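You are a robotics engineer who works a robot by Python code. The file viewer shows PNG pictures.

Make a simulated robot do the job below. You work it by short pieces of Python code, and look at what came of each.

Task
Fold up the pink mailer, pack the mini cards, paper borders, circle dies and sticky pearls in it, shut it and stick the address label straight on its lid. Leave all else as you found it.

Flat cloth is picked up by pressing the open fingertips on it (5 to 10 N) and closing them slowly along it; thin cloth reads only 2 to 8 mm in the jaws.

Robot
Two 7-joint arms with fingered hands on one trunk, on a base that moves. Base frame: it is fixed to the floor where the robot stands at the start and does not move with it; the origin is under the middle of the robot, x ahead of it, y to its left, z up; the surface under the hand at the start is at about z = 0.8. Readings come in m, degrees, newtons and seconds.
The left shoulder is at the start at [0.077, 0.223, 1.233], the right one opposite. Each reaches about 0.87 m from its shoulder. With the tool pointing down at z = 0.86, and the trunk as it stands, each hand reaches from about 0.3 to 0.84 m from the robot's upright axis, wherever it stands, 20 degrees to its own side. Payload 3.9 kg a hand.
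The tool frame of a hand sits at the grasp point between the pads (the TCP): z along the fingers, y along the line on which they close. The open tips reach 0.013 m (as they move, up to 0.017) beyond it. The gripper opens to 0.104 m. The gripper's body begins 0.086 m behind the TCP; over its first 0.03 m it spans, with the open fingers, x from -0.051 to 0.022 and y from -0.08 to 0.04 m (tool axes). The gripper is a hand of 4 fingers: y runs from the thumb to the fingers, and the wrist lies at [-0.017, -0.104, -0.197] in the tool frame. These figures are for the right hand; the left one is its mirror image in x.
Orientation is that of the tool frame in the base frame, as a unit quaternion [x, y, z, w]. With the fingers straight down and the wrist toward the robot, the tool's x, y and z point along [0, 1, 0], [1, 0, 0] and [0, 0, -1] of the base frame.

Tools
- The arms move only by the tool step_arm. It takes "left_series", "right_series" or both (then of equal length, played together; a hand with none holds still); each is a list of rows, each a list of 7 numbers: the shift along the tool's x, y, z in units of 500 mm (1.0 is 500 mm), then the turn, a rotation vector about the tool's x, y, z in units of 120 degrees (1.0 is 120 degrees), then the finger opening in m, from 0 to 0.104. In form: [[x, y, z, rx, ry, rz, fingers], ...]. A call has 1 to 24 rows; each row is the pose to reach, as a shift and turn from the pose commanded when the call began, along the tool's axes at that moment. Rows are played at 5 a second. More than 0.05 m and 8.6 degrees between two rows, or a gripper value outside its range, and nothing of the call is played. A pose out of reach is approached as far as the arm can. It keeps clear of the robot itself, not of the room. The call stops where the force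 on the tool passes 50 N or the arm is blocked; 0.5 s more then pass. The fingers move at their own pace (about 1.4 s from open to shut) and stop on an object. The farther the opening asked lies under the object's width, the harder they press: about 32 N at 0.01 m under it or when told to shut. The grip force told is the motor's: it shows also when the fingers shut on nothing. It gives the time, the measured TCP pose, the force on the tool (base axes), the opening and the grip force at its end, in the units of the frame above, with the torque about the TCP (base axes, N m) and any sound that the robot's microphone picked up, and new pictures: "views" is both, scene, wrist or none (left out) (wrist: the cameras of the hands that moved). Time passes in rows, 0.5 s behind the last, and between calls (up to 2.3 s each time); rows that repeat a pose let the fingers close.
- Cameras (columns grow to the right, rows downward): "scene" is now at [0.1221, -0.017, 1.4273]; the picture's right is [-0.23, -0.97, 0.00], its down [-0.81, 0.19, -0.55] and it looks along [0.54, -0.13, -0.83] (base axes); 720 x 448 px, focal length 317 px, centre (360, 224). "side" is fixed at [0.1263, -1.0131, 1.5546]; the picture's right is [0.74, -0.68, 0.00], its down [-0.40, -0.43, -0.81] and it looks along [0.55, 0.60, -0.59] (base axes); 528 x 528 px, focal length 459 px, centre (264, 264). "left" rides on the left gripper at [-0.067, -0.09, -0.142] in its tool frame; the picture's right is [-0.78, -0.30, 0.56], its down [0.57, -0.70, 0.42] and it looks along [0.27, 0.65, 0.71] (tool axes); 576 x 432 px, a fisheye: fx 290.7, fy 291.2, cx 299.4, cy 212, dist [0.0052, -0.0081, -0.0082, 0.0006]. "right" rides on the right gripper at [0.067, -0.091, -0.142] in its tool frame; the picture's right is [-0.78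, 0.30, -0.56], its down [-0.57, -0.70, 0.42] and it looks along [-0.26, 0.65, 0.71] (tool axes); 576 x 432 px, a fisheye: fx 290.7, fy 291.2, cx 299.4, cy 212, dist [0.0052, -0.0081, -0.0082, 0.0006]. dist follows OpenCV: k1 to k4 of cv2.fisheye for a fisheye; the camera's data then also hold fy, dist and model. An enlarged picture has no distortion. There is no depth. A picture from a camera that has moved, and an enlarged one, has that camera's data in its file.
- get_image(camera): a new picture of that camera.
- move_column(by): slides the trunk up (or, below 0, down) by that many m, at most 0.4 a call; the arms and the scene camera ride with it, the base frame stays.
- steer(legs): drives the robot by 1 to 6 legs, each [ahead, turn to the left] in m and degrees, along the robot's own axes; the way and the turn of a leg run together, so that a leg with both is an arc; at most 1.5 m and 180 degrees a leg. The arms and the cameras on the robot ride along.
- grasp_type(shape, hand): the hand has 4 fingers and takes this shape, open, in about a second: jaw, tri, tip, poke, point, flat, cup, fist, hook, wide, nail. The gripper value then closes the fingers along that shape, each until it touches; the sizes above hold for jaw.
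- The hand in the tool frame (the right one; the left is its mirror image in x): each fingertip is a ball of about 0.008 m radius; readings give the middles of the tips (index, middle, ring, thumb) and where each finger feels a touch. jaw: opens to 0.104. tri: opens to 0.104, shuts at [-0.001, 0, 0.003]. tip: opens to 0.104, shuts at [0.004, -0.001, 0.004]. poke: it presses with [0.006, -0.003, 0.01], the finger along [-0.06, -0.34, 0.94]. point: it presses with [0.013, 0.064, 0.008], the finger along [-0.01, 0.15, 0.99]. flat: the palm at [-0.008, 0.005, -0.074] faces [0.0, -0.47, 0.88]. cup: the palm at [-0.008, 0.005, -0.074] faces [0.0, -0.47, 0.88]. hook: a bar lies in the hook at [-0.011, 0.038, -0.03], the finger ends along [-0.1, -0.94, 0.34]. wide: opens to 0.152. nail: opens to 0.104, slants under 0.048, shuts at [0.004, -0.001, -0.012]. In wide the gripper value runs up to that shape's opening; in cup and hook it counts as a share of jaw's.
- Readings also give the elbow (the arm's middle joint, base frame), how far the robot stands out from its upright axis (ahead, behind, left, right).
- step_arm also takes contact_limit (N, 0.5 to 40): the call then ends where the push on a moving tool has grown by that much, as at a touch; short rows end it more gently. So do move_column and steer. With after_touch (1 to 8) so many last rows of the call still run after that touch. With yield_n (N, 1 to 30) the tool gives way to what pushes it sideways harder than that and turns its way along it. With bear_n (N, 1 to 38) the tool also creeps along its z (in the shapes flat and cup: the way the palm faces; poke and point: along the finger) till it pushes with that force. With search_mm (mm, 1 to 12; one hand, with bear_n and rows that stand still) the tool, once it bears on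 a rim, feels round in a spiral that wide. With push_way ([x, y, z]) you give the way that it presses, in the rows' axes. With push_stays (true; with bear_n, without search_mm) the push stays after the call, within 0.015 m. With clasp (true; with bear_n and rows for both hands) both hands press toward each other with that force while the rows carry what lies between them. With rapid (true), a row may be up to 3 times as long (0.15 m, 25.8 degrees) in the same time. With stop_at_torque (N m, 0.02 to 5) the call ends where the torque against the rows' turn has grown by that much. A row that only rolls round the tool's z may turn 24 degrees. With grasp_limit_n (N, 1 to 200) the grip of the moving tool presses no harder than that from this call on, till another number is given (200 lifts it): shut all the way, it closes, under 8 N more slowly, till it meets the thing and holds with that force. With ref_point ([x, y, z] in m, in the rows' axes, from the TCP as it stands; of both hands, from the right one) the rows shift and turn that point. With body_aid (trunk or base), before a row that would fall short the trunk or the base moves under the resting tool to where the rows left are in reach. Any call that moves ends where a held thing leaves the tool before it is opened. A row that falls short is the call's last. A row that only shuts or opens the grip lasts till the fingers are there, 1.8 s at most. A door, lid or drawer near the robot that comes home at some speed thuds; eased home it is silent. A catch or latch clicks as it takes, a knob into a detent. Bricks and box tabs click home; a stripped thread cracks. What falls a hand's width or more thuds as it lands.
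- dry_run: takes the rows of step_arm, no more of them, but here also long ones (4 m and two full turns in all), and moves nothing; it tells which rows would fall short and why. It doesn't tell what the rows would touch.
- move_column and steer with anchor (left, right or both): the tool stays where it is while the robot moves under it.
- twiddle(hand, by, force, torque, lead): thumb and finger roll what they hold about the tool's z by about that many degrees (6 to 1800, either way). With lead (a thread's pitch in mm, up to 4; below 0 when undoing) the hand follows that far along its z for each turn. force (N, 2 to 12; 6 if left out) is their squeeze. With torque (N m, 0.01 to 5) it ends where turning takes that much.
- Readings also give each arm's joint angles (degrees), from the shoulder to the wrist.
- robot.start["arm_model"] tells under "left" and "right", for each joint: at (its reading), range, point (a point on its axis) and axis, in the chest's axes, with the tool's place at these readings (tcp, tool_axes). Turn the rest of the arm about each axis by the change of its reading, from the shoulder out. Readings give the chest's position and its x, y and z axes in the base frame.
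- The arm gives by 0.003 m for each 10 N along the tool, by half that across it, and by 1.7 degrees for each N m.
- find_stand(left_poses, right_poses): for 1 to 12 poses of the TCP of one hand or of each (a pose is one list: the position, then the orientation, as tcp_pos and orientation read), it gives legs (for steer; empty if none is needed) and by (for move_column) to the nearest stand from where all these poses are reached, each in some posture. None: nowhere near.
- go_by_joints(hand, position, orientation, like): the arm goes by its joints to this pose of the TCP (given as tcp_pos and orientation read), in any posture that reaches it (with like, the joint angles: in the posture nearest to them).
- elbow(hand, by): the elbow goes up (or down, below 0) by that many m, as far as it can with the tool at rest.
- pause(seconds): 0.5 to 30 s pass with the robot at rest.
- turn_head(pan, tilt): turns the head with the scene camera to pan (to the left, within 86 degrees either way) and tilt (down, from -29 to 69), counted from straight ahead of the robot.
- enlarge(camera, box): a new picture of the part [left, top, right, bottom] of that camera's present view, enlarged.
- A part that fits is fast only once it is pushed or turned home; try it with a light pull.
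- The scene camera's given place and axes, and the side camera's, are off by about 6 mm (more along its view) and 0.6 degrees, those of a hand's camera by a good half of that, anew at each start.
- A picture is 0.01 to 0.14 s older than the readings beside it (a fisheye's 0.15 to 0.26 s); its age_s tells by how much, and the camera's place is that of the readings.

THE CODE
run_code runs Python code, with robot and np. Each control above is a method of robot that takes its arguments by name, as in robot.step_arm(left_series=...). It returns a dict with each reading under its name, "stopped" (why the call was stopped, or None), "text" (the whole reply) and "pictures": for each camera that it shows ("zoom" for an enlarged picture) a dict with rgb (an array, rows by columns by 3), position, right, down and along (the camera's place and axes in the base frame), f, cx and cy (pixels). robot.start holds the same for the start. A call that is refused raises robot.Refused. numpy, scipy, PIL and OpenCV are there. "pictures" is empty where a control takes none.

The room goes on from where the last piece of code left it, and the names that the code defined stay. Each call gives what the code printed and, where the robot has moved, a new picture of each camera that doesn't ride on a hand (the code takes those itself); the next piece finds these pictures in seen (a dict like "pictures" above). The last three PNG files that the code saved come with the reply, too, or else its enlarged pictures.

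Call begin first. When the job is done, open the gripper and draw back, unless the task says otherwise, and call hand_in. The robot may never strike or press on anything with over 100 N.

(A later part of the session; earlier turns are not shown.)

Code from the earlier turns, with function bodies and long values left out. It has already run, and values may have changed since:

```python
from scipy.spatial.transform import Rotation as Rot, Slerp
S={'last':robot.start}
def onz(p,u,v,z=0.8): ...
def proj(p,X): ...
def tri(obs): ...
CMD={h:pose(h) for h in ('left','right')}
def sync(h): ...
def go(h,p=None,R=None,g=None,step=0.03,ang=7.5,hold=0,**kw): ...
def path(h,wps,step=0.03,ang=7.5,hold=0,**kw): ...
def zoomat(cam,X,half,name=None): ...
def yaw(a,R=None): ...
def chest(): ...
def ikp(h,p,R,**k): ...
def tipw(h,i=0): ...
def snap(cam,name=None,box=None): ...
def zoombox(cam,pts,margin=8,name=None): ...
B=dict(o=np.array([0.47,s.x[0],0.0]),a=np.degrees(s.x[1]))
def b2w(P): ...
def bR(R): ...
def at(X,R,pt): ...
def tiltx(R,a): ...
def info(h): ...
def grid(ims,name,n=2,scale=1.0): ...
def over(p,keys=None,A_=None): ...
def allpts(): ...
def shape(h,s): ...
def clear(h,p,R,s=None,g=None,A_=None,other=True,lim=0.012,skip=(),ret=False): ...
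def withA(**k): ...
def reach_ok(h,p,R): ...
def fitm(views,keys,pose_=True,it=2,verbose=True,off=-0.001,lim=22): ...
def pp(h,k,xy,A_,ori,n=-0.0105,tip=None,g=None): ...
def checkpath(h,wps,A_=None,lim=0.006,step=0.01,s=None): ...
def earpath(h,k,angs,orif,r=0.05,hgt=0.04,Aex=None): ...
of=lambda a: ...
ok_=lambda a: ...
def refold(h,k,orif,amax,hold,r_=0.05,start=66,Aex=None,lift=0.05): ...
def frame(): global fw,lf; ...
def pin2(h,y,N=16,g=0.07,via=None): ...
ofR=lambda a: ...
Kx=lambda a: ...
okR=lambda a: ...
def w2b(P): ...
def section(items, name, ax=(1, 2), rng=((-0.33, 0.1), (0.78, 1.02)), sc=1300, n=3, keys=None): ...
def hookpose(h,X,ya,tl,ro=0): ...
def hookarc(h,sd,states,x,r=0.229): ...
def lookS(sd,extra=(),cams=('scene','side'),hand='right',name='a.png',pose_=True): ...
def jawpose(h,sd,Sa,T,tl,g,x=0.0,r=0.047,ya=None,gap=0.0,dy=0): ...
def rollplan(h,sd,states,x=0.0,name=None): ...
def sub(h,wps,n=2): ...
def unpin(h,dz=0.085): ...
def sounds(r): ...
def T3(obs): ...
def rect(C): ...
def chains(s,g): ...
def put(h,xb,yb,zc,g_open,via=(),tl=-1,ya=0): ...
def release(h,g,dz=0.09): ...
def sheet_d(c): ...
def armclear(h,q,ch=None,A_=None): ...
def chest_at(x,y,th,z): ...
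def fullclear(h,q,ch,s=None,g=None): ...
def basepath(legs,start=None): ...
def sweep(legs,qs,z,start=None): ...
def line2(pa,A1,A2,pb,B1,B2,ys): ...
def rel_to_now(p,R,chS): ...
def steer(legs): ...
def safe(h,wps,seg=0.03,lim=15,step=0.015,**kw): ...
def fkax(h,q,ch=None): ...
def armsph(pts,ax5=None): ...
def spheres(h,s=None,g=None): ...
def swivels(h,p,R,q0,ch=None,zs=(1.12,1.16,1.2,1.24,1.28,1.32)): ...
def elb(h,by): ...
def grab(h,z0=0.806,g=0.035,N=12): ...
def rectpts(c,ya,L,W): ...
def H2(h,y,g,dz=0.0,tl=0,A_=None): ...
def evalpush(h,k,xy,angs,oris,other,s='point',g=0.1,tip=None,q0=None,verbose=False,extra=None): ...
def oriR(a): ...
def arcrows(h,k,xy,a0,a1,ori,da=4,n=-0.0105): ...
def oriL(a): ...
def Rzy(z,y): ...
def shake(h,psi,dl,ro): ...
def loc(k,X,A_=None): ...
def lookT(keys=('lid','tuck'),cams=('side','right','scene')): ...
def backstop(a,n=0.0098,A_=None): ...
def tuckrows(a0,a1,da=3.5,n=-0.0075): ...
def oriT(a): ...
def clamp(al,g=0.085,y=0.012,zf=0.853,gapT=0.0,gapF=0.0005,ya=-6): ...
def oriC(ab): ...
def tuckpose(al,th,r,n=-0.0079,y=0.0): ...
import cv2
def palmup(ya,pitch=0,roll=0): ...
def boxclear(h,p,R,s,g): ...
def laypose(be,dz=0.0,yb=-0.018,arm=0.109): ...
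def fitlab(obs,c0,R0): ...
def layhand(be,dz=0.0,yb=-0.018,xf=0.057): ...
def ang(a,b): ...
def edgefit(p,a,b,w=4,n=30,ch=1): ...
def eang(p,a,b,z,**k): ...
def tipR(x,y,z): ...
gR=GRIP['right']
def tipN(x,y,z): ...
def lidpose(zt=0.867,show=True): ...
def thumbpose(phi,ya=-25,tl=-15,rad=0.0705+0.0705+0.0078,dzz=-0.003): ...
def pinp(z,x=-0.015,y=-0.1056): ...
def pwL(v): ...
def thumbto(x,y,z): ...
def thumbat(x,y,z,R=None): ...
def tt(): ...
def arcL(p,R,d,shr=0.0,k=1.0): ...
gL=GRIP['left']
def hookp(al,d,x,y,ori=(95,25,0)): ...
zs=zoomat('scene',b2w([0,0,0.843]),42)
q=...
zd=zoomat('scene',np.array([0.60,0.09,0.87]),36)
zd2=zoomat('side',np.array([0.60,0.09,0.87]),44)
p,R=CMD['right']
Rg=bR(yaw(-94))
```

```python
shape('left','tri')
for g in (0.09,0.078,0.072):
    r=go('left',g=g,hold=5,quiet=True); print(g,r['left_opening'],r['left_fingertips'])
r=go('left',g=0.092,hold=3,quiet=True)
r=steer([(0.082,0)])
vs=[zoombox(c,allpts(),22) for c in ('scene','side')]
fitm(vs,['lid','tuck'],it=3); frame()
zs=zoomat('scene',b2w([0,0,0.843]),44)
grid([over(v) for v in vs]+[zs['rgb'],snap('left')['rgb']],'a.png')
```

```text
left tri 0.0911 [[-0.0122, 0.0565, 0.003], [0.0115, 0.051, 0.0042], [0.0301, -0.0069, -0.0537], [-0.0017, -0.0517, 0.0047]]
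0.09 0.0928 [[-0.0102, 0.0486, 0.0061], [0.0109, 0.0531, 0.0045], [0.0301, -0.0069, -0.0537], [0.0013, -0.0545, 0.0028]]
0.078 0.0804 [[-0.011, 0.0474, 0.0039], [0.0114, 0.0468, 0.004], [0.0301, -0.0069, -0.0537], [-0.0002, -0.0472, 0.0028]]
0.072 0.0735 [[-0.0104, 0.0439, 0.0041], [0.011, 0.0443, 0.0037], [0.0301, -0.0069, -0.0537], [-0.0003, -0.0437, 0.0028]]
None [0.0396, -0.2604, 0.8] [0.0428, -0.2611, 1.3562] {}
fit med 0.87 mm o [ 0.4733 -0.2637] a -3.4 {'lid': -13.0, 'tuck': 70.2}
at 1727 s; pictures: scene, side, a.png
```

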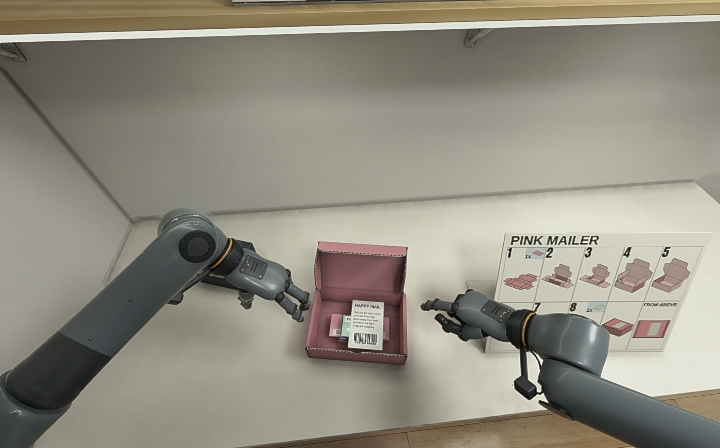

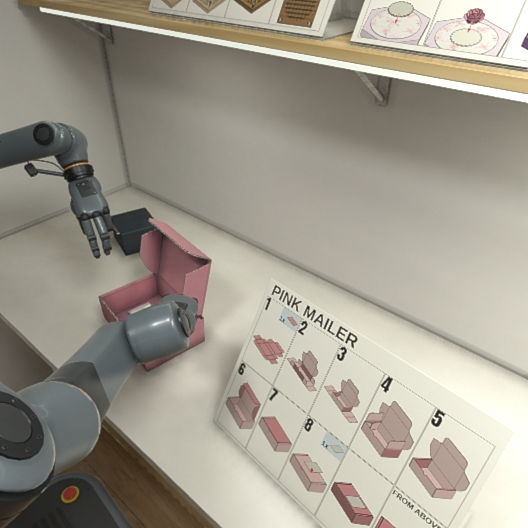

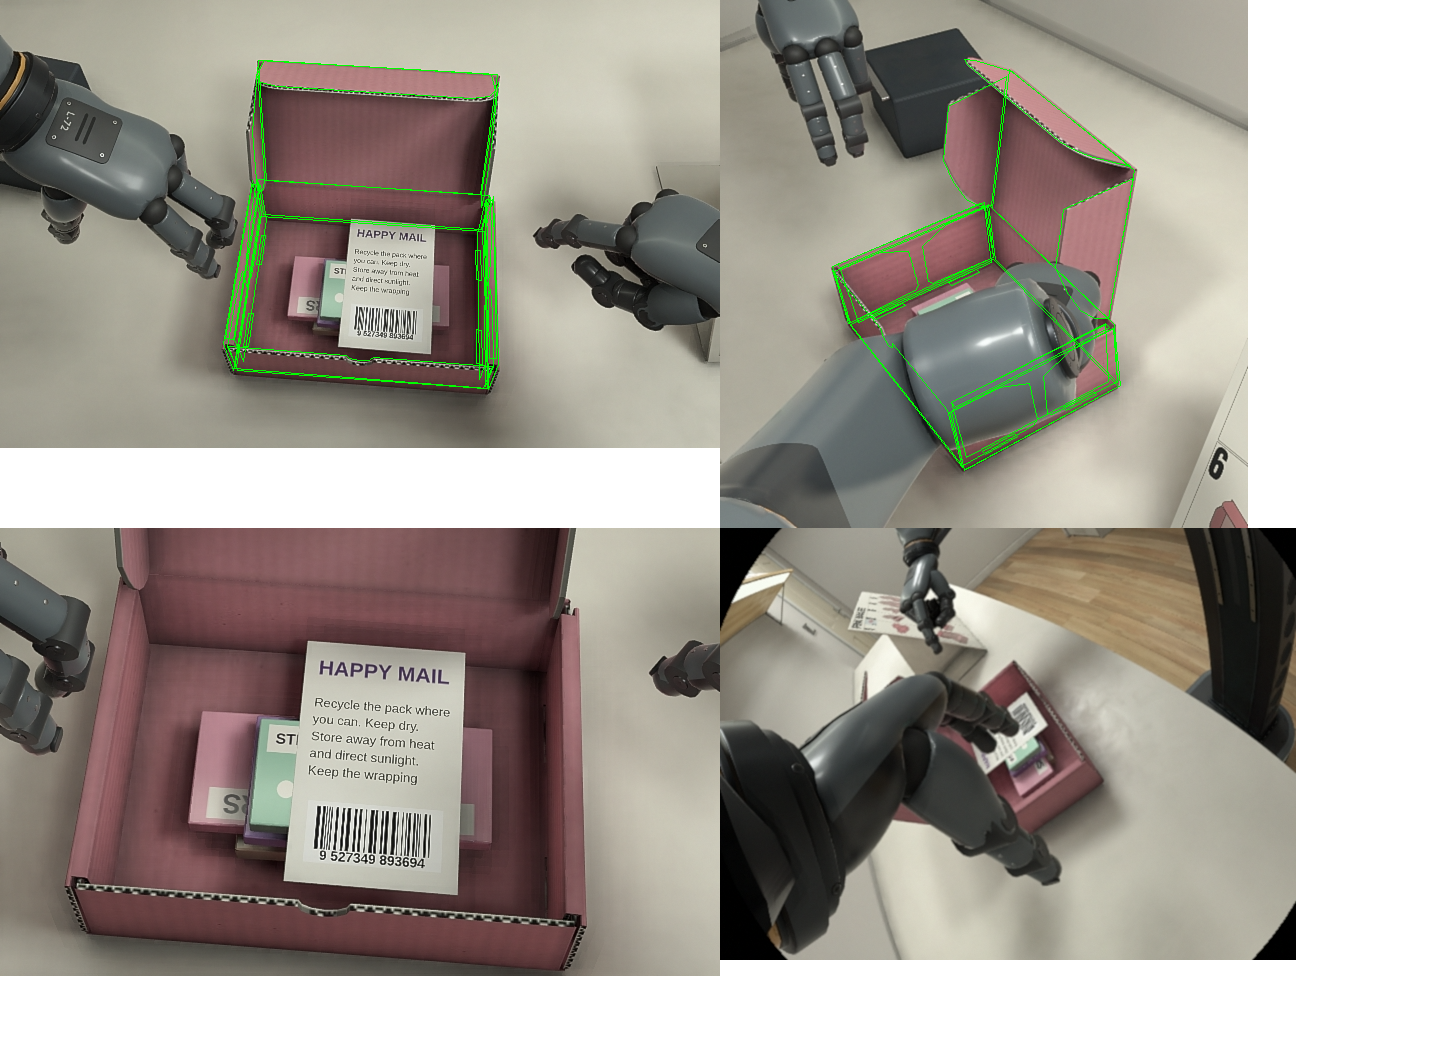

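```python
for uv in [(307,113),(465,125),(458,366),(284,352),(250,296),(288,299)]: print(w2b(onz(zs,*uv,0.8445)).round(4))
p,R=CMD['right']
ok=safe('right',[(np.array([0.37,-0.475,0.875]),R,gR)],seg=0.06,step=0.02)
Rg=tiltx(bR(yaw(-94)),-0.75)
w=[(b2w([-0.075,0.10,0.935]),Rg,0.092),(b2w([-0.05,-0.024,0.92]),Rg,0.092),(b2w([-0.035,-0.024,0.885]),Rg,0.092)]
print(checkpath('left',w,lim=0.02,s='tri'))
```

```text
[0.0541 0.0189 0.8445]
[ 0.0535 -0.0575  0.8445]
[-0.0604 -0.0569  0.8445]
[-0.0599  0.0193  0.8445]
[-0.0365  0.0369  0.8445]
[-0.0366  0.0198  0.8445]
[ 0.392 -0.464  0.902] [-21.  74. -40. 125.  20.  -5.  23.] [ 0.07 -0.76  1.26] {}
[ 0.37  -0.475  0.876] [-24.  72. -40. 121.  19.  -1.  20.] [ 0.05 -0.75  1.26] {}
{'rR': (16.9, 'mtip'), 'IR': (16.5, 'mtip')}
at 1729 s; pictures: scene, side
```

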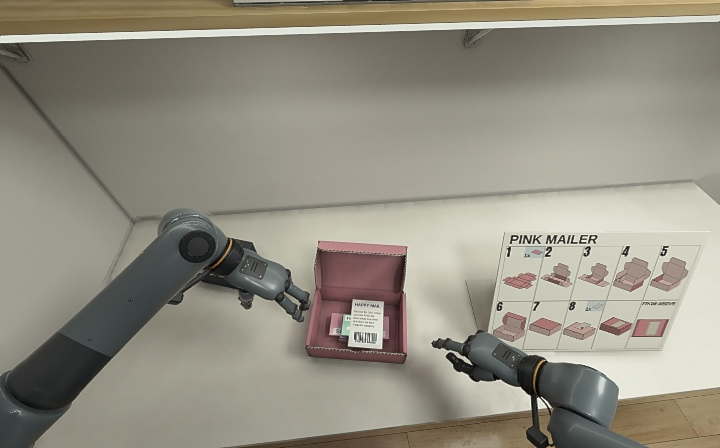

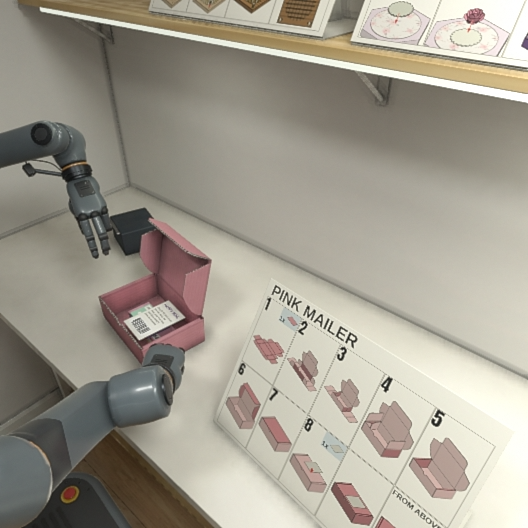

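```python
ok=safe('left',w,seg=0.06,step=0.015,lim=8)
info('left')
def mark(p,pts,col=(0,255,0)):
    im=p['rgb'].copy()
    for X in pts:
        u,v=proj(p,X); cv2.drawMarker(im,(int(round(u)),int(round(v))),col,cv2.MARKER_CROSS,9,1)
    return im
import cv2
LP=[b2w([0.0541,0.0189,0.8445]),b2w([0.0535,-0.0575,0.8445]),b2w([-0.0604,-0.0569,0.8445]),b2w([-0.0599,0.0193,0.8445]),b2w([-0.0365,0.0369,0.8445])]
T=lambda h='left':[tipw(h,i) for i in (0,1,3)]
zl=zoomat('left',b2w([-0.04,-0.01,0.85]),110); zs=zoomat('scene',b2w([-0.02,0,0.843]),44); zd=zoomat('side',b2w([-0.02,0,0.85]),55)
grid([mark(v,LP+T()) for v in (zs,zd,zl)],'a.png')
```

```text
[ 0.415 -0.139  0.948] [  2.  42. -28. 124.  68. -79. -55.] [0.15 0.15 1.13] {'lid': (68, 'r1')}
[ 0.406 -0.188  0.931] [  4.  37. -36. 123.  61. -76. -51.] [0.15 0.12 1.12] {}
[ 0.416 -0.243  0.926] [  8.  29. -42. 118.  55. -75. -47.] [0.17 0.09 1.1 ] {'lid': (67, 'wrist')}
[ 0.426 -0.285  0.907] [ 13.  24. -46. 110.  52. -73. -46.] [0.2  0.06 1.1 ] {'lid': (47, 'wrist')}
[ 0.436 -0.286  0.884] [ 14.  22. -47. 105.  53. -70. -48.] [0.2  0.05 1.09] {'lid': (27, 'barrel')}
left tcp [ 0.4356 -0.2855  0.8838] F [-0.3, -0.4, 0.7] mean None open 0.0923 touch None
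   tips w [[0.4169, -0.338, 0.8803], [0.4391, -0.3403, 0.8807], [0.4666, -0.2816, 0.9373], [0.4426, -0.2316, 0.88]] q [13.8, 22.3, -46.6, 104.7, 53.0, -70.1, -48.5]
at 1735 s; pictures: scene, side, a.png
```

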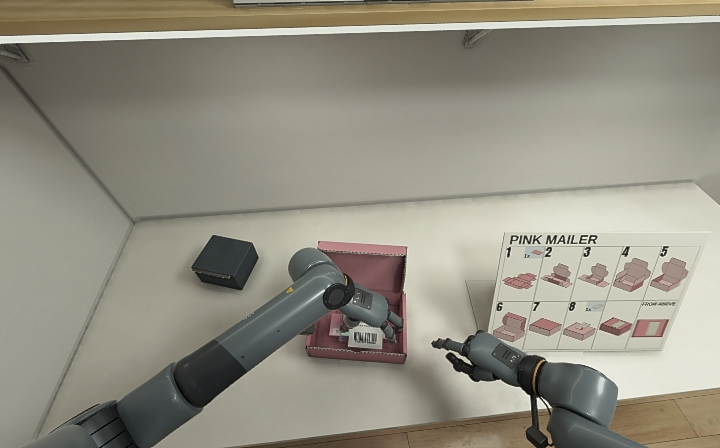

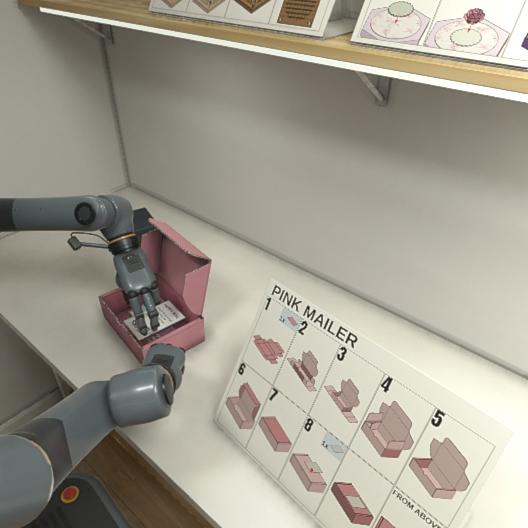

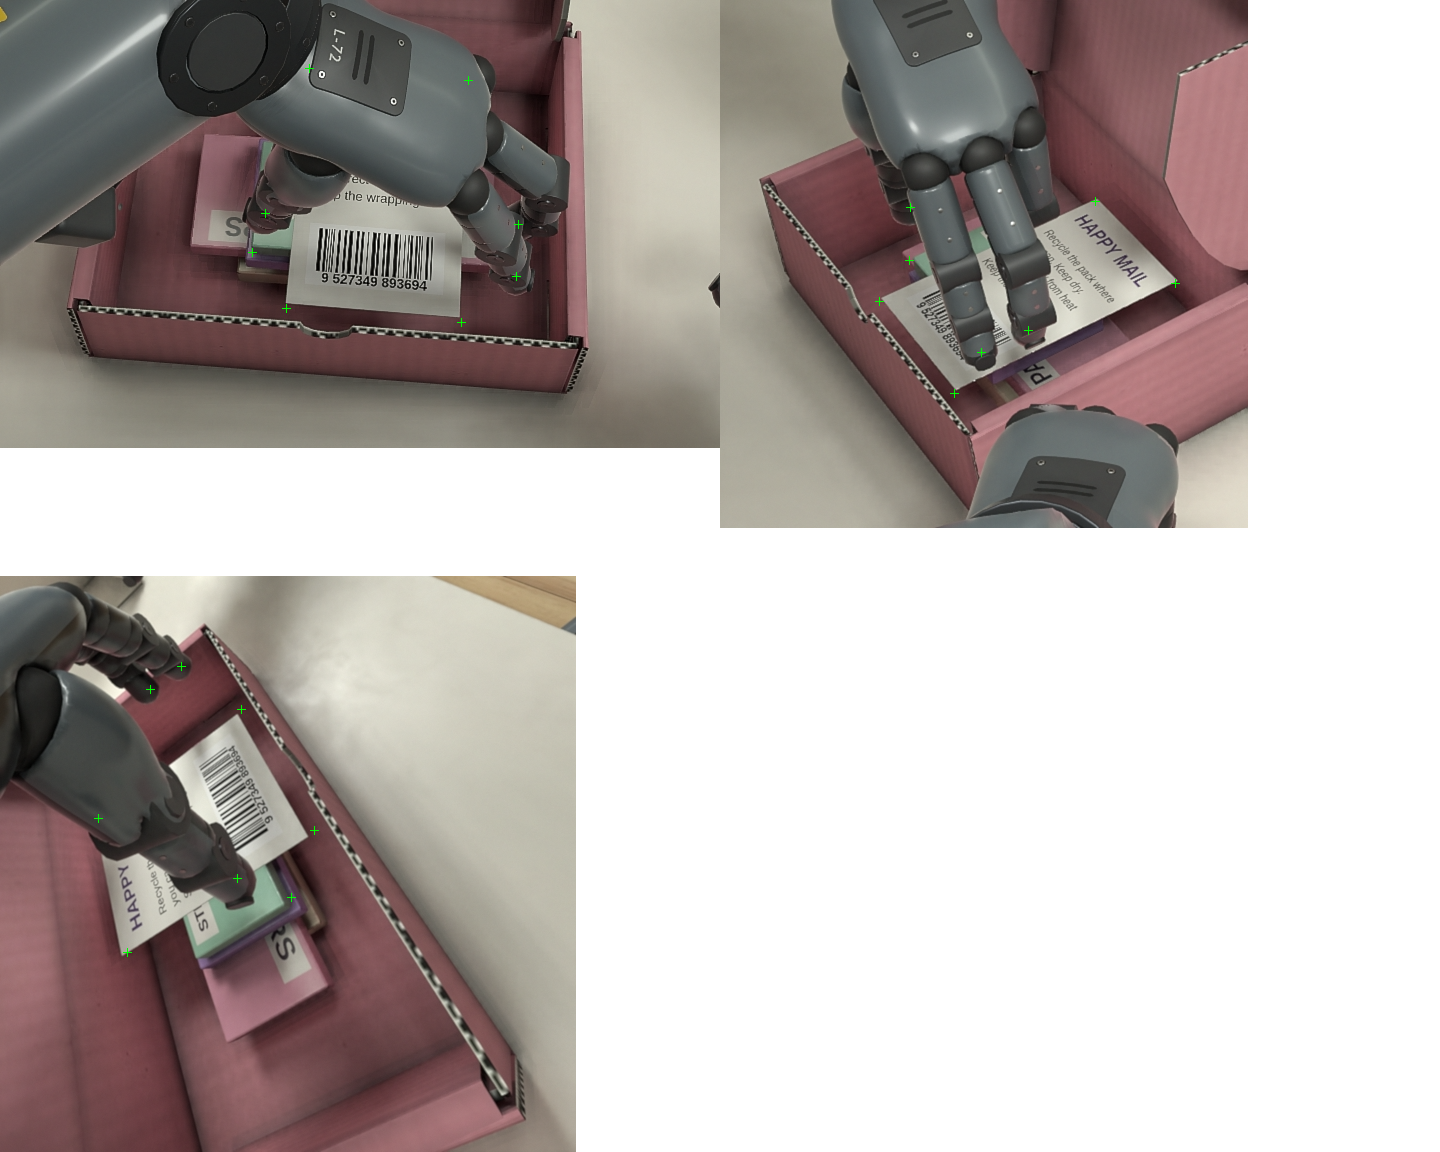

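```python
def tr(obs):
    X=tri(obs); X=X[0] if isinstance(X,tuple) else X; return X
for nm,obs in [('FL',[(zl,308,260),(zs,288,303),(zd,163,297)]),('FR',[(zl,238,138),(zs,460,317),(zd,235,388)]),('BL',[(zl,123,378),(zd,376,199)])]:
    print(nm,w2b(tr(obs)).round(4),w2b(onz(obs[0][0],*obs[0][1:],0.8445)).round(4))
print('pearl',w2b(onz(zl,283,324,0.8445)).round(4))
# touch pearls with the thumb
p,R=CMD['left']; tt=tipw('left',3); print(w2b(tt))
X=b2w([-0.022,0.0305,0.862]); p1=p+(X-tt)
r=go('left',p1,step=0.008)
r=go('left',p1-np.array([0,0,0.016]),step=0.002,contact_limit=1.5); info('left')
print([w2b(t).round(4) for t in T()])
```

```text
FL [-0.0573  0.0197  0.845 ] [-0.0563  0.0202  0.8445]
FR [-0.0582 -0.0555  0.8449] [-0.0573 -0.0552  0.8445]
BL [0.0554 0.019  0.8455] [0.0567 0.0187 0.8445]
pearl [-0.0326  0.0363  0.8445]
[-0.0326  0.0302  0.88  ]
t 1735.9 stopped: None
  left p [0.4457, -0.2858, 0.8673] q [0.998, -0.063, -0.001, 0.008] F [0.0, 0.3, -0.1] open 0.0923 grip 0.1
t 1737.9 stopped: stopped in row 7 (left hand): the force on the tool changed by as much as was asked; the commanded pose now lies on the row's line, as far along as the tool got
  left p [0.4464, -0.2867, 0.8558] q [0.998, -0.063, -0.001, 0.007] F [-0.3, -0.3, 1.3] open 0.0923 grip 0.1
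left tcp [ 0.4464 -0.2867  0.8558] F [-0.3, -0.3, 1.3] mean None open 0.0923 touch [None, None, None, [-0.0002, -0.0556, 0.0103]]
   tips w [[0.4277, -0.3392, 0.8522], [0.4499, -0.3415, 0.8526], [0.4773, -0.2829, 0.9094], [0.4524, -0.2323, 0.8529]] q [15.1, 20.7, -47.5, 98.2, 53.8, -66.9, -51.9]
[array([-0.041 , -0.0781,  0.8522]), array([-0.0187, -0.0791,  0.8526]), array([-0.0228,  0.0301,  0.8529])]
at 1738 s; pictures: scene, side
```

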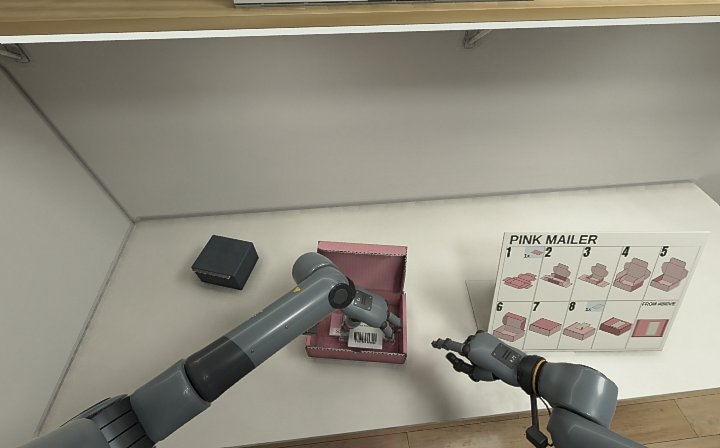

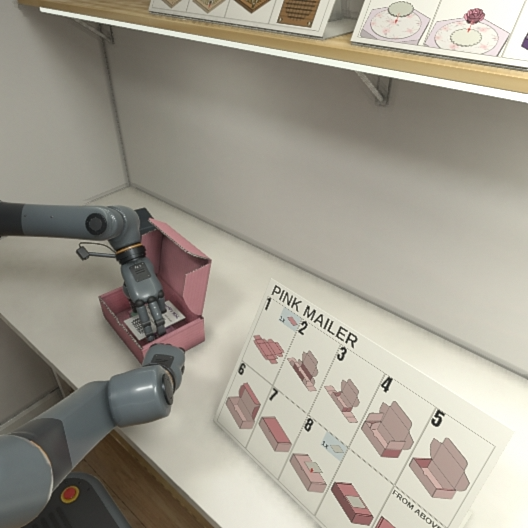

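```python
Rg=tiltx(bR(yaw(-86.5)),-0.6)
TT=np.array([0,-0.0455,0.0028])  # thumb tip at 75 mm opening
def gripL(z,xb=-0.0445,yb=0.0197+0.0078,R=None,g=0.09):
    R=Rg if R is None else R
    return (at(b2w([xb,yb,z]),R,TT),R,g)
p,R=CMD['left']
r=path('left',[(p+np.array([0,0,0.008]),R,0.092),gripL(0.862,g=0.092)],step=0.005)
print([w2b(t).round(4) for t in T()])
r=path('left',[gripL(0.8462,g=0.092)],step=0.002,contact_limit=1.2); info('left')
print([w2b(t).round(4) for t in T()])
LP=[b2w([0.056,0.019,0.845]),b2w([0.0555,-0.0565,0.845]),b2w([-0.058,-0.0557,0.845]),b2w([-0.0573,0.0197,0.845]),b2w([-0.0335,0.0365,0.845])]
zl=zoomat('left',b2w([-0.04,-0.01,0.85]),110); zs=zoomat('scene',b2w([-0.02,0,0.843]),44); zd=zoomat('side',b2w([-0.02,0,0.85]),55); zr=zoomat('right',b2w([-0.04,-0.03,0.85]),70)
grid([mark(v,LP+T()) for v in (zs,zd,zl,zr)],'a.png')
```

```text
t 1739.5 stopped: None
  left p [0.4304, -0.2775, 0.866] q [1.0, 0.001, 0.0, 0.005] F [0.2, -1.0, -1.1] open 0.0923 grip 0.0
[array([-0.0506, -0.0714,  0.8621]), array([-0.0284, -0.0696,  0.8626]), array([-0.0463,  0.0383,  0.8634])]
t 1741.4 stopped: None
  left p [0.431, -0.278, 0.8487] q [1.0, 0.001, -0.001, 0.005] F [-0.4, 0.7, 0.2] open 0.0923 grip 0.0
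left tcp [ 0.431  -0.278   0.8487] F [-0.4, 0.7, 0.2] mean None open 0.0923 touch None
   tips w [[0.4192, -0.3325, 0.8449], [0.4415, -0.3319, 0.8453], [0.4612, -0.2705, 0.9023], [0.43, -0.2232, 0.8461]] q [9.4, 22.1, -47.5, 102.6, 47.3, -63.5, -45.1]
[array([-0.05  , -0.0719,  0.8449]), array([-0.0277, -0.07  ,  0.8453]), array([-0.0457,  0.0378,  0.8461])]
at 1741 s; pictures: scene, side, a.png
```

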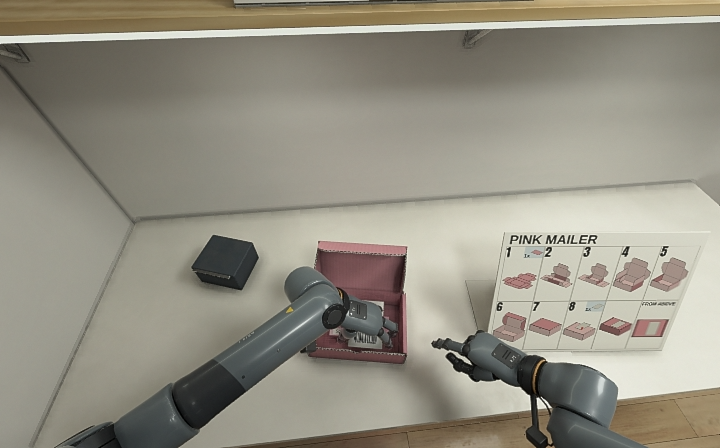

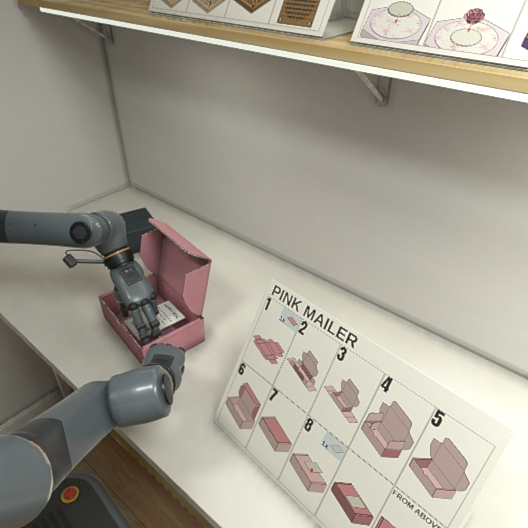

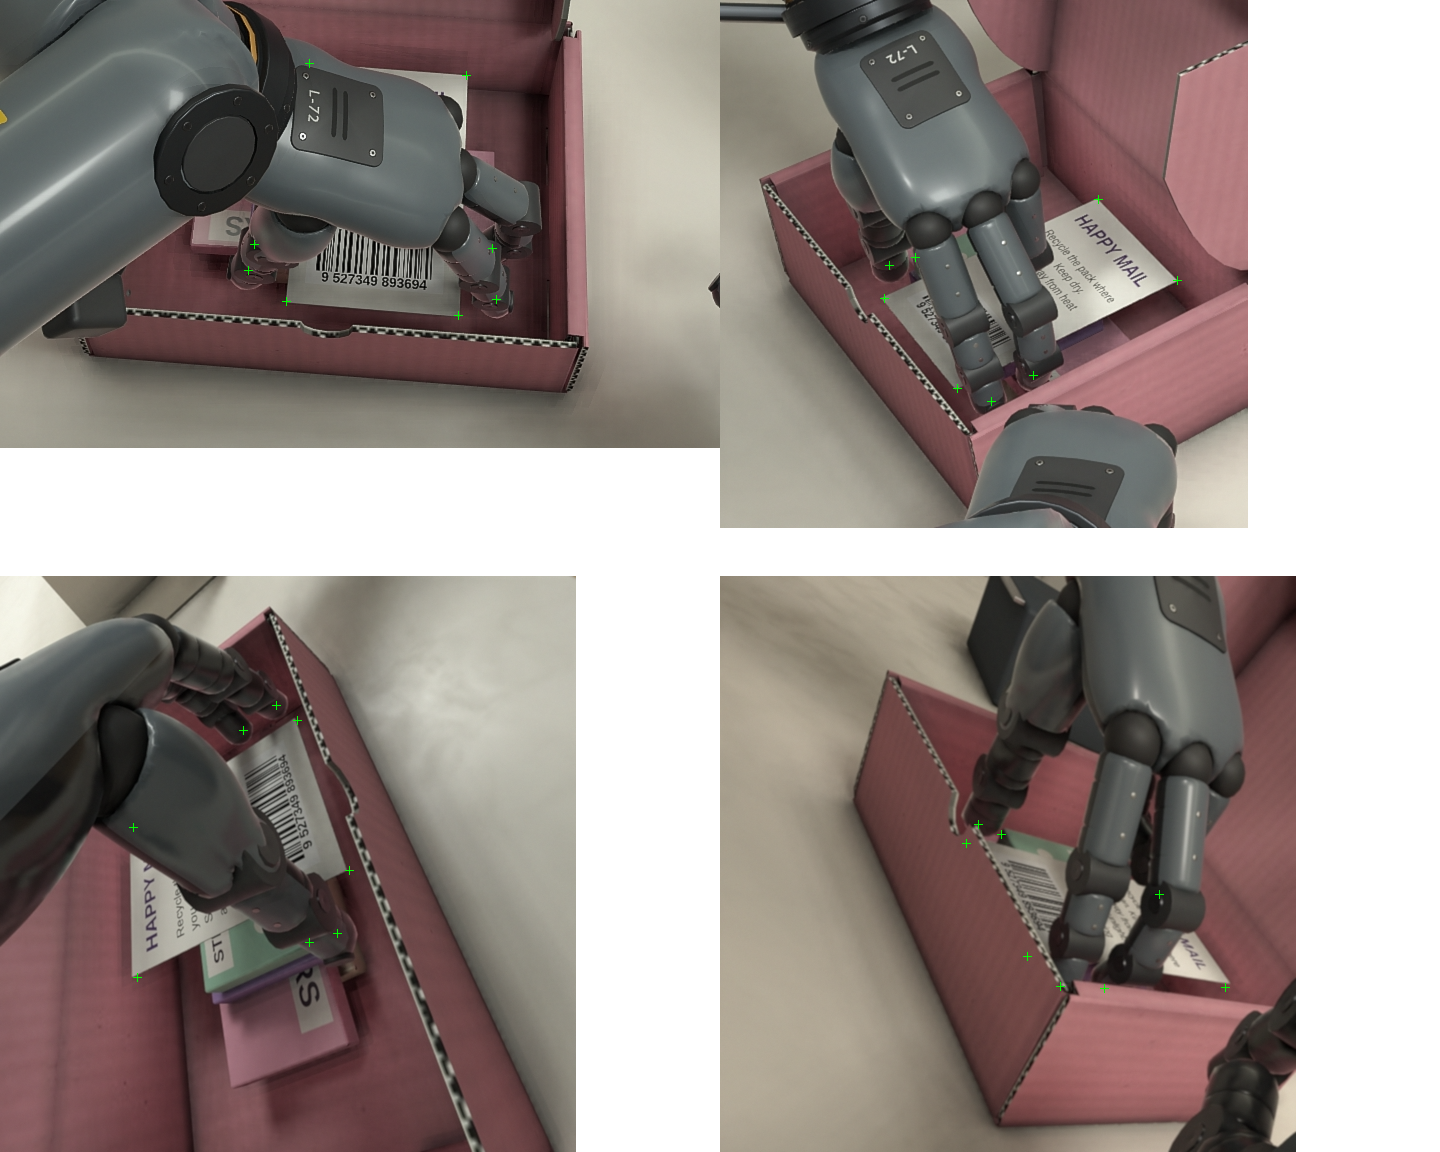

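```python
Rg=tiltx(bR(yaw(-86.5)),-1.1)
r=path('left',[gripL(0.8462,xb=-0.0437,yb=0.0197+0.0068,g=0.092)],step=0.002,hold=1,quiet=True)
r=go('left',g=0.082,hold=4,grasp_limit_n=3); print([w2b(t).round(4) for t in T()],r.get('left_touch'))
r=go('left',g=0.070,hold=8,grasp_limit_n=3); print([w2b(t).round(4) for t in T()],r.get('left_touch'))
info('left')
zl=zoomat('left',b2w([-0.04,-0.01,0.85]),110); zs=zoomat('scene',b2w([-0.02,0,0.843]),44); zd=zoomat('side',b2w([-0.02,0,0.85]),55); zr=zoomat('right',b2w([-0.04,-0.03,0.85]),70)
grid([mark(v,LP+T()) for v in (zs,zd,zl,zr)],'a.png')
```

```text
t 1743.6 stopped: None
  left p [0.4299, -0.278, 0.8506] q [1.0, 0.001, -0.001, 0.01] F [0.4, 0.2, -0.1] open 0.0832 grip 0.0
[array([-0.0511, -0.0653,  0.8474]), array([-0.0282, -0.0648,  0.8471]), array([-0.0456,  0.0327,  0.8464])] None
t 1745.4 stopped: stopped in row 5 (left hand): the held thing left the tool; the commanded pose is now the measured one
  left p [0.4299, -0.2779, 0.8506] q [1.0, 0.001, -0.001, 0.01] F [0.2, 0.5, 0.7] open 0.071 grip 0.0
[array([-0.0518, -0.0608,  0.847 ]), array([-0.0285, -0.0584,  0.8475]), array([-0.0451,  0.0264,  0.8472])] None
left tcp [ 0.4299 -0.2779  0.8506] F [0.2, 0.5, 0.7] mean [0.14, -0.13, 0.32] open 0.071 touch None
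   tips w [[0.418, -0.3213, 0.847], [0.4414, -0.3202, 0.8475], [0.4601, -0.2699, 0.9041], [0.4299, -0.2347, 0.8472]] q [9.3, 22.2, -47.4, 102.5, 47.8, -63.2, -45.5]
at 1745 s; pictures: scene, side, a.png
```

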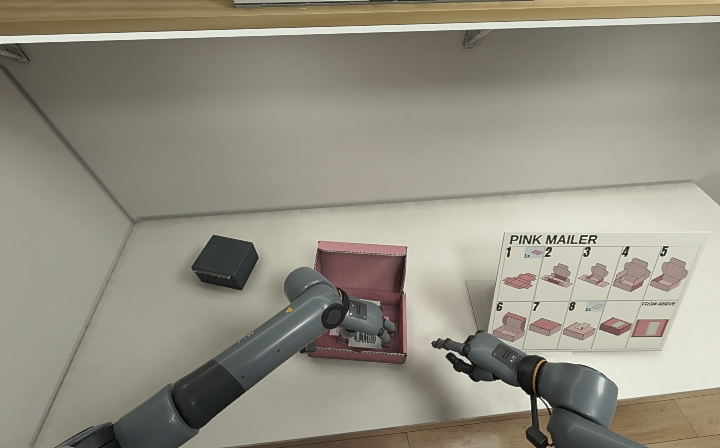

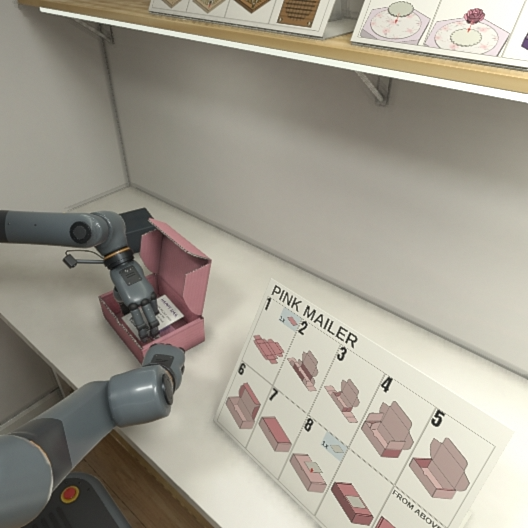

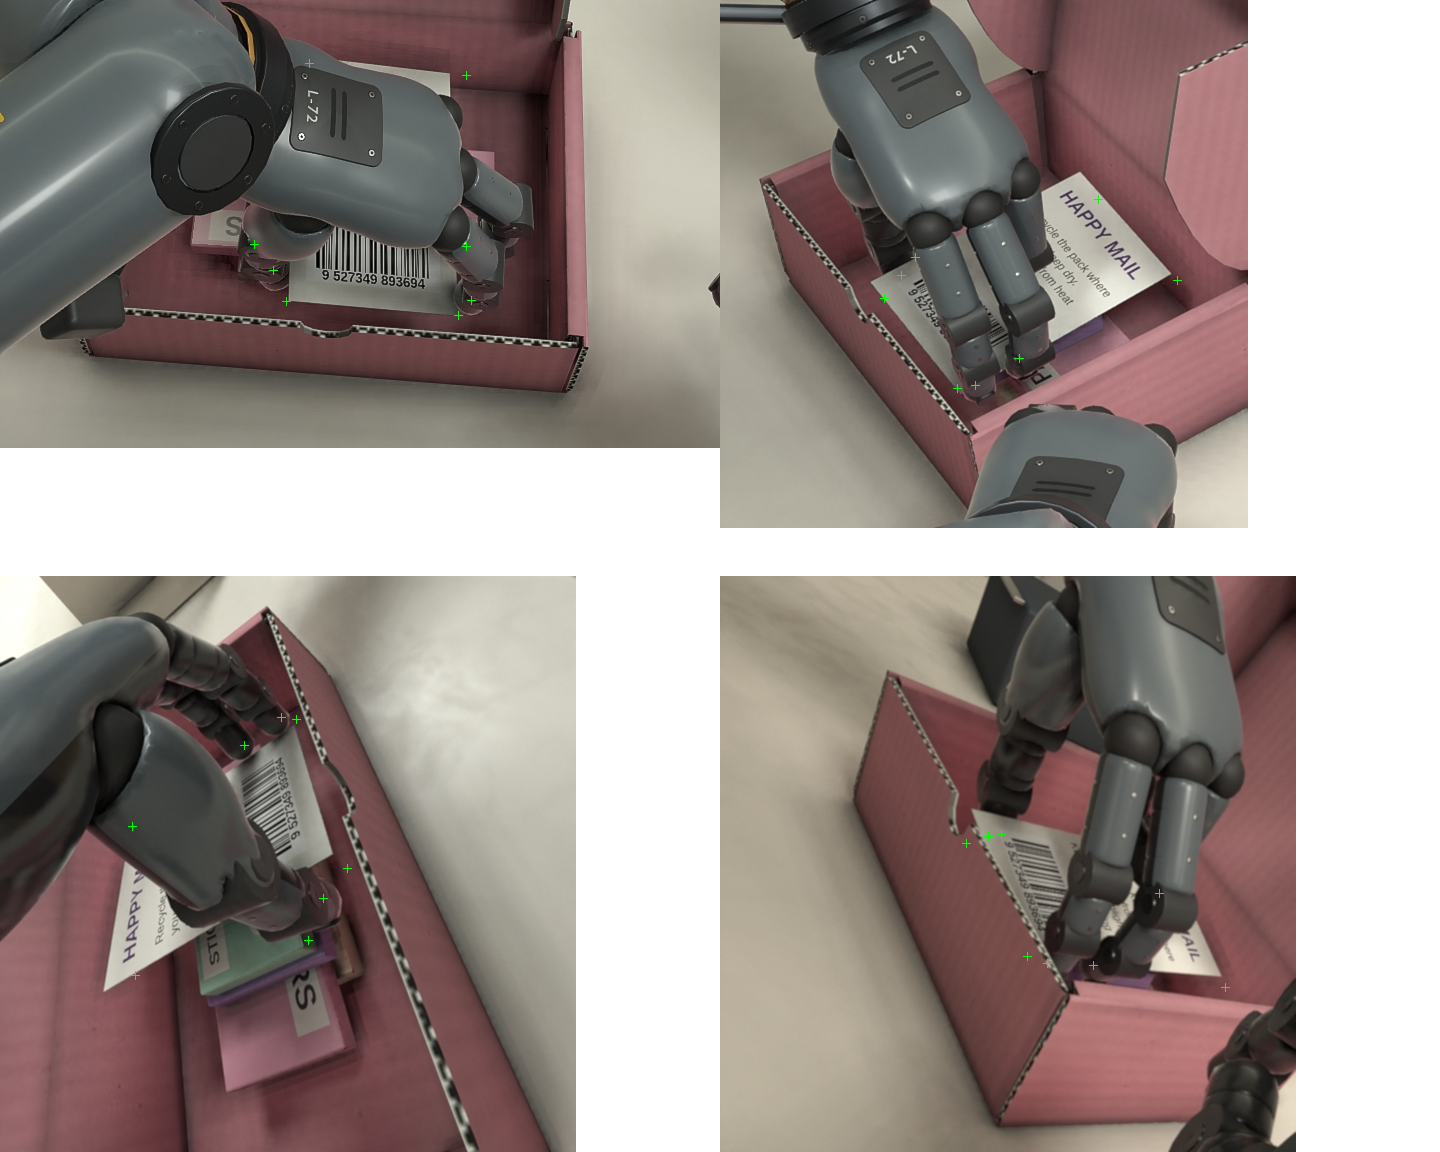

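```python
obs=[('BL',zd,360,172),('BR',zd,451,273),('FL',zd,151,280),('BL',zl,104,414),('FL',zl,331,277),('FL',zr,252,234),('BR',zr,500,400),('FL',zs,289,301),('BR',zs,450,73)]
cL,RL=fitlab(obs,b2w([0,-0.018,0.85]),Rot.from_euler('z',B['a'],degrees=True))
for t in T(): print('tip in label frame',RL.inv().apply(t-cL).round(4))
z1=zoomat('left',tipw('left',3),40); z2=zoomat('left',tipw('left',0),36); z3=zoomat('right',tipw('left',3),36); z4=zoomat('scene',b2w([-0.045,-0.018,0.85]),22)
grid([mark(v,T()) for v in (z1,z2,z3,z4)],'a.png')
```

```text
res 1.30 centre(b) [-0.0023 -0.0153  0.8526] yaw,pitch,roll [ 3.32 -0.75 13.49] {'BL': [0.0524, 0.0249, 0.8622], 'BR': [0.0569, -0.0489, 0.8445], 'FR': [-0.0569, -0.0555, 0.843], 'FL': [-0.0614, 0.0183, 0.8607]}
tip in label frame [-0.0522 -0.0425  0.0052]
tip in label frame [-0.0288 -0.0414  0.0051]
tip in label frame [-0.0404  0.0418 -0.015 ]
at 1745 s; pictures: a.png
```

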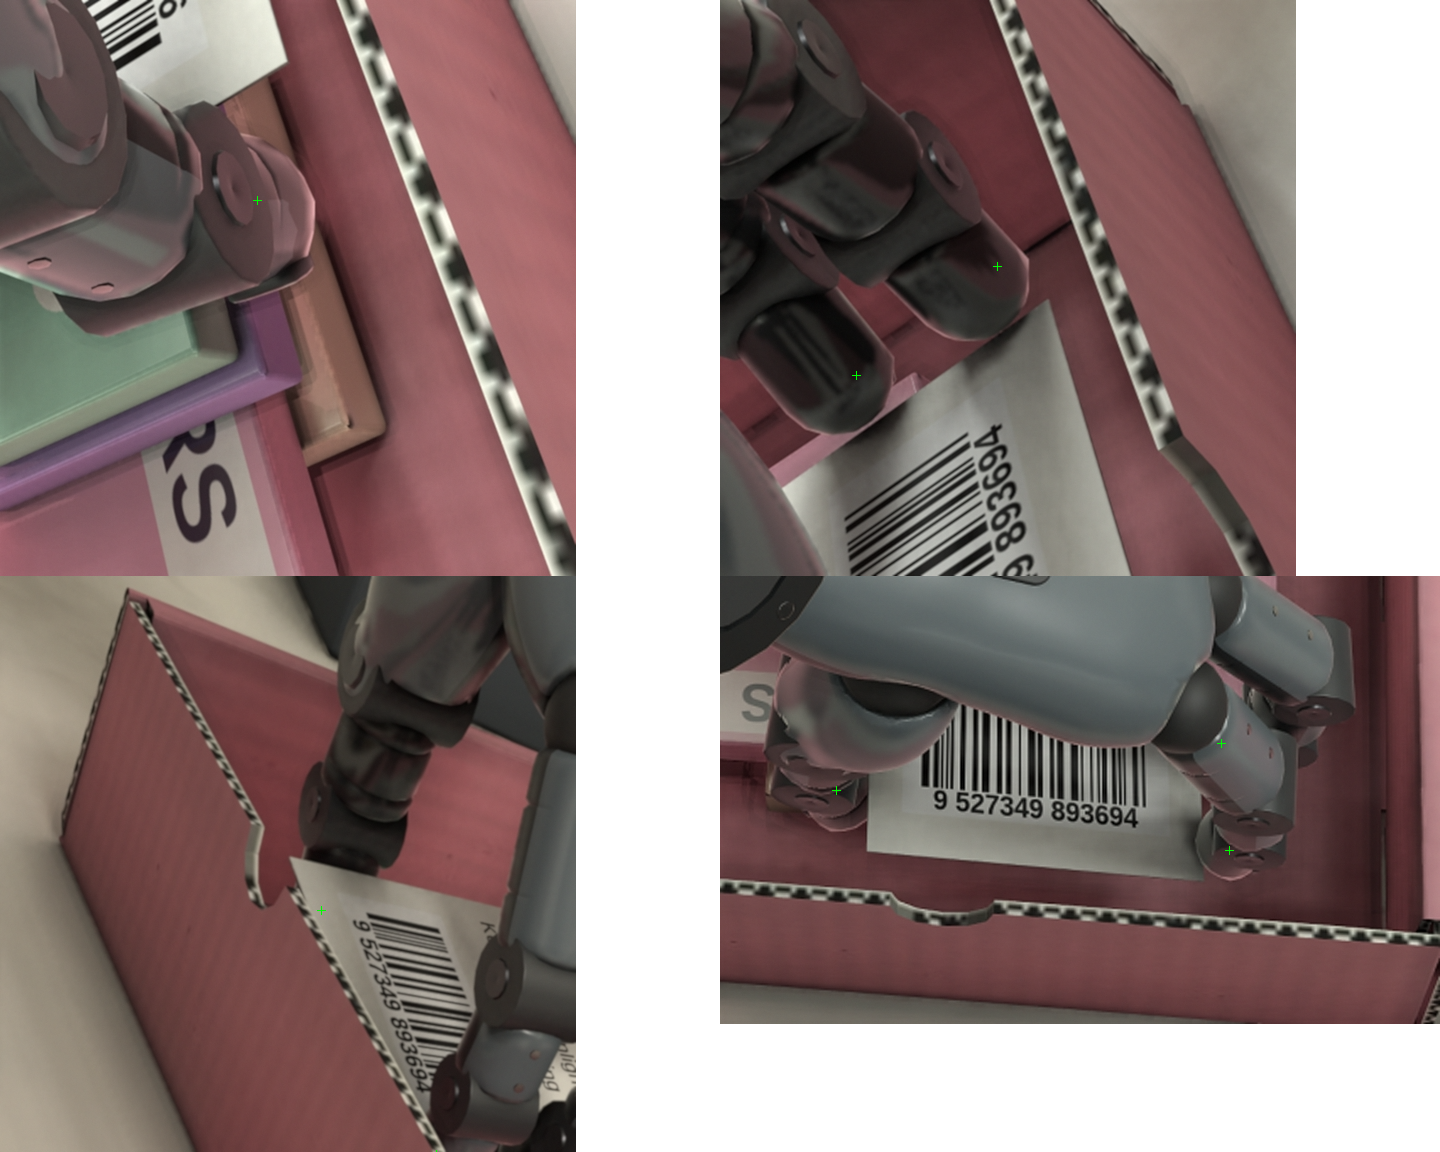

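```python
sync('left'); p,R=CMD['left']; R=Rg
r=path('left',[(p+np.array([0,0,-0.001]),R,0.076)],hold=3,quiet=True)
r=path('left',[(None,R,0.081)],hold=3,quiet=True)
r=path('left',[(None,R,0.088)],hold=3,quiet=True)
zl=zoomat('left',b2w([-0.04,-0.01,0.85]),110); zs=zoomat('scene',b2w([-0.02,0,0.843]),44); zd=zoomat('side',b2w([-0.02,0,0.85]),55)
print([w2b(t).round(4) for t in T()])
grid([mark(v,LP+T()) for v in (zs,zd,zl)],'a.png')
```

```text
[array([-0.0489, -0.0698,  0.8454]), array([-0.0267, -0.0694,  0.8451]), array([-0.0455,  0.0343,  0.8442])]
at 1749 s; pictures: scene, side, a.png
```

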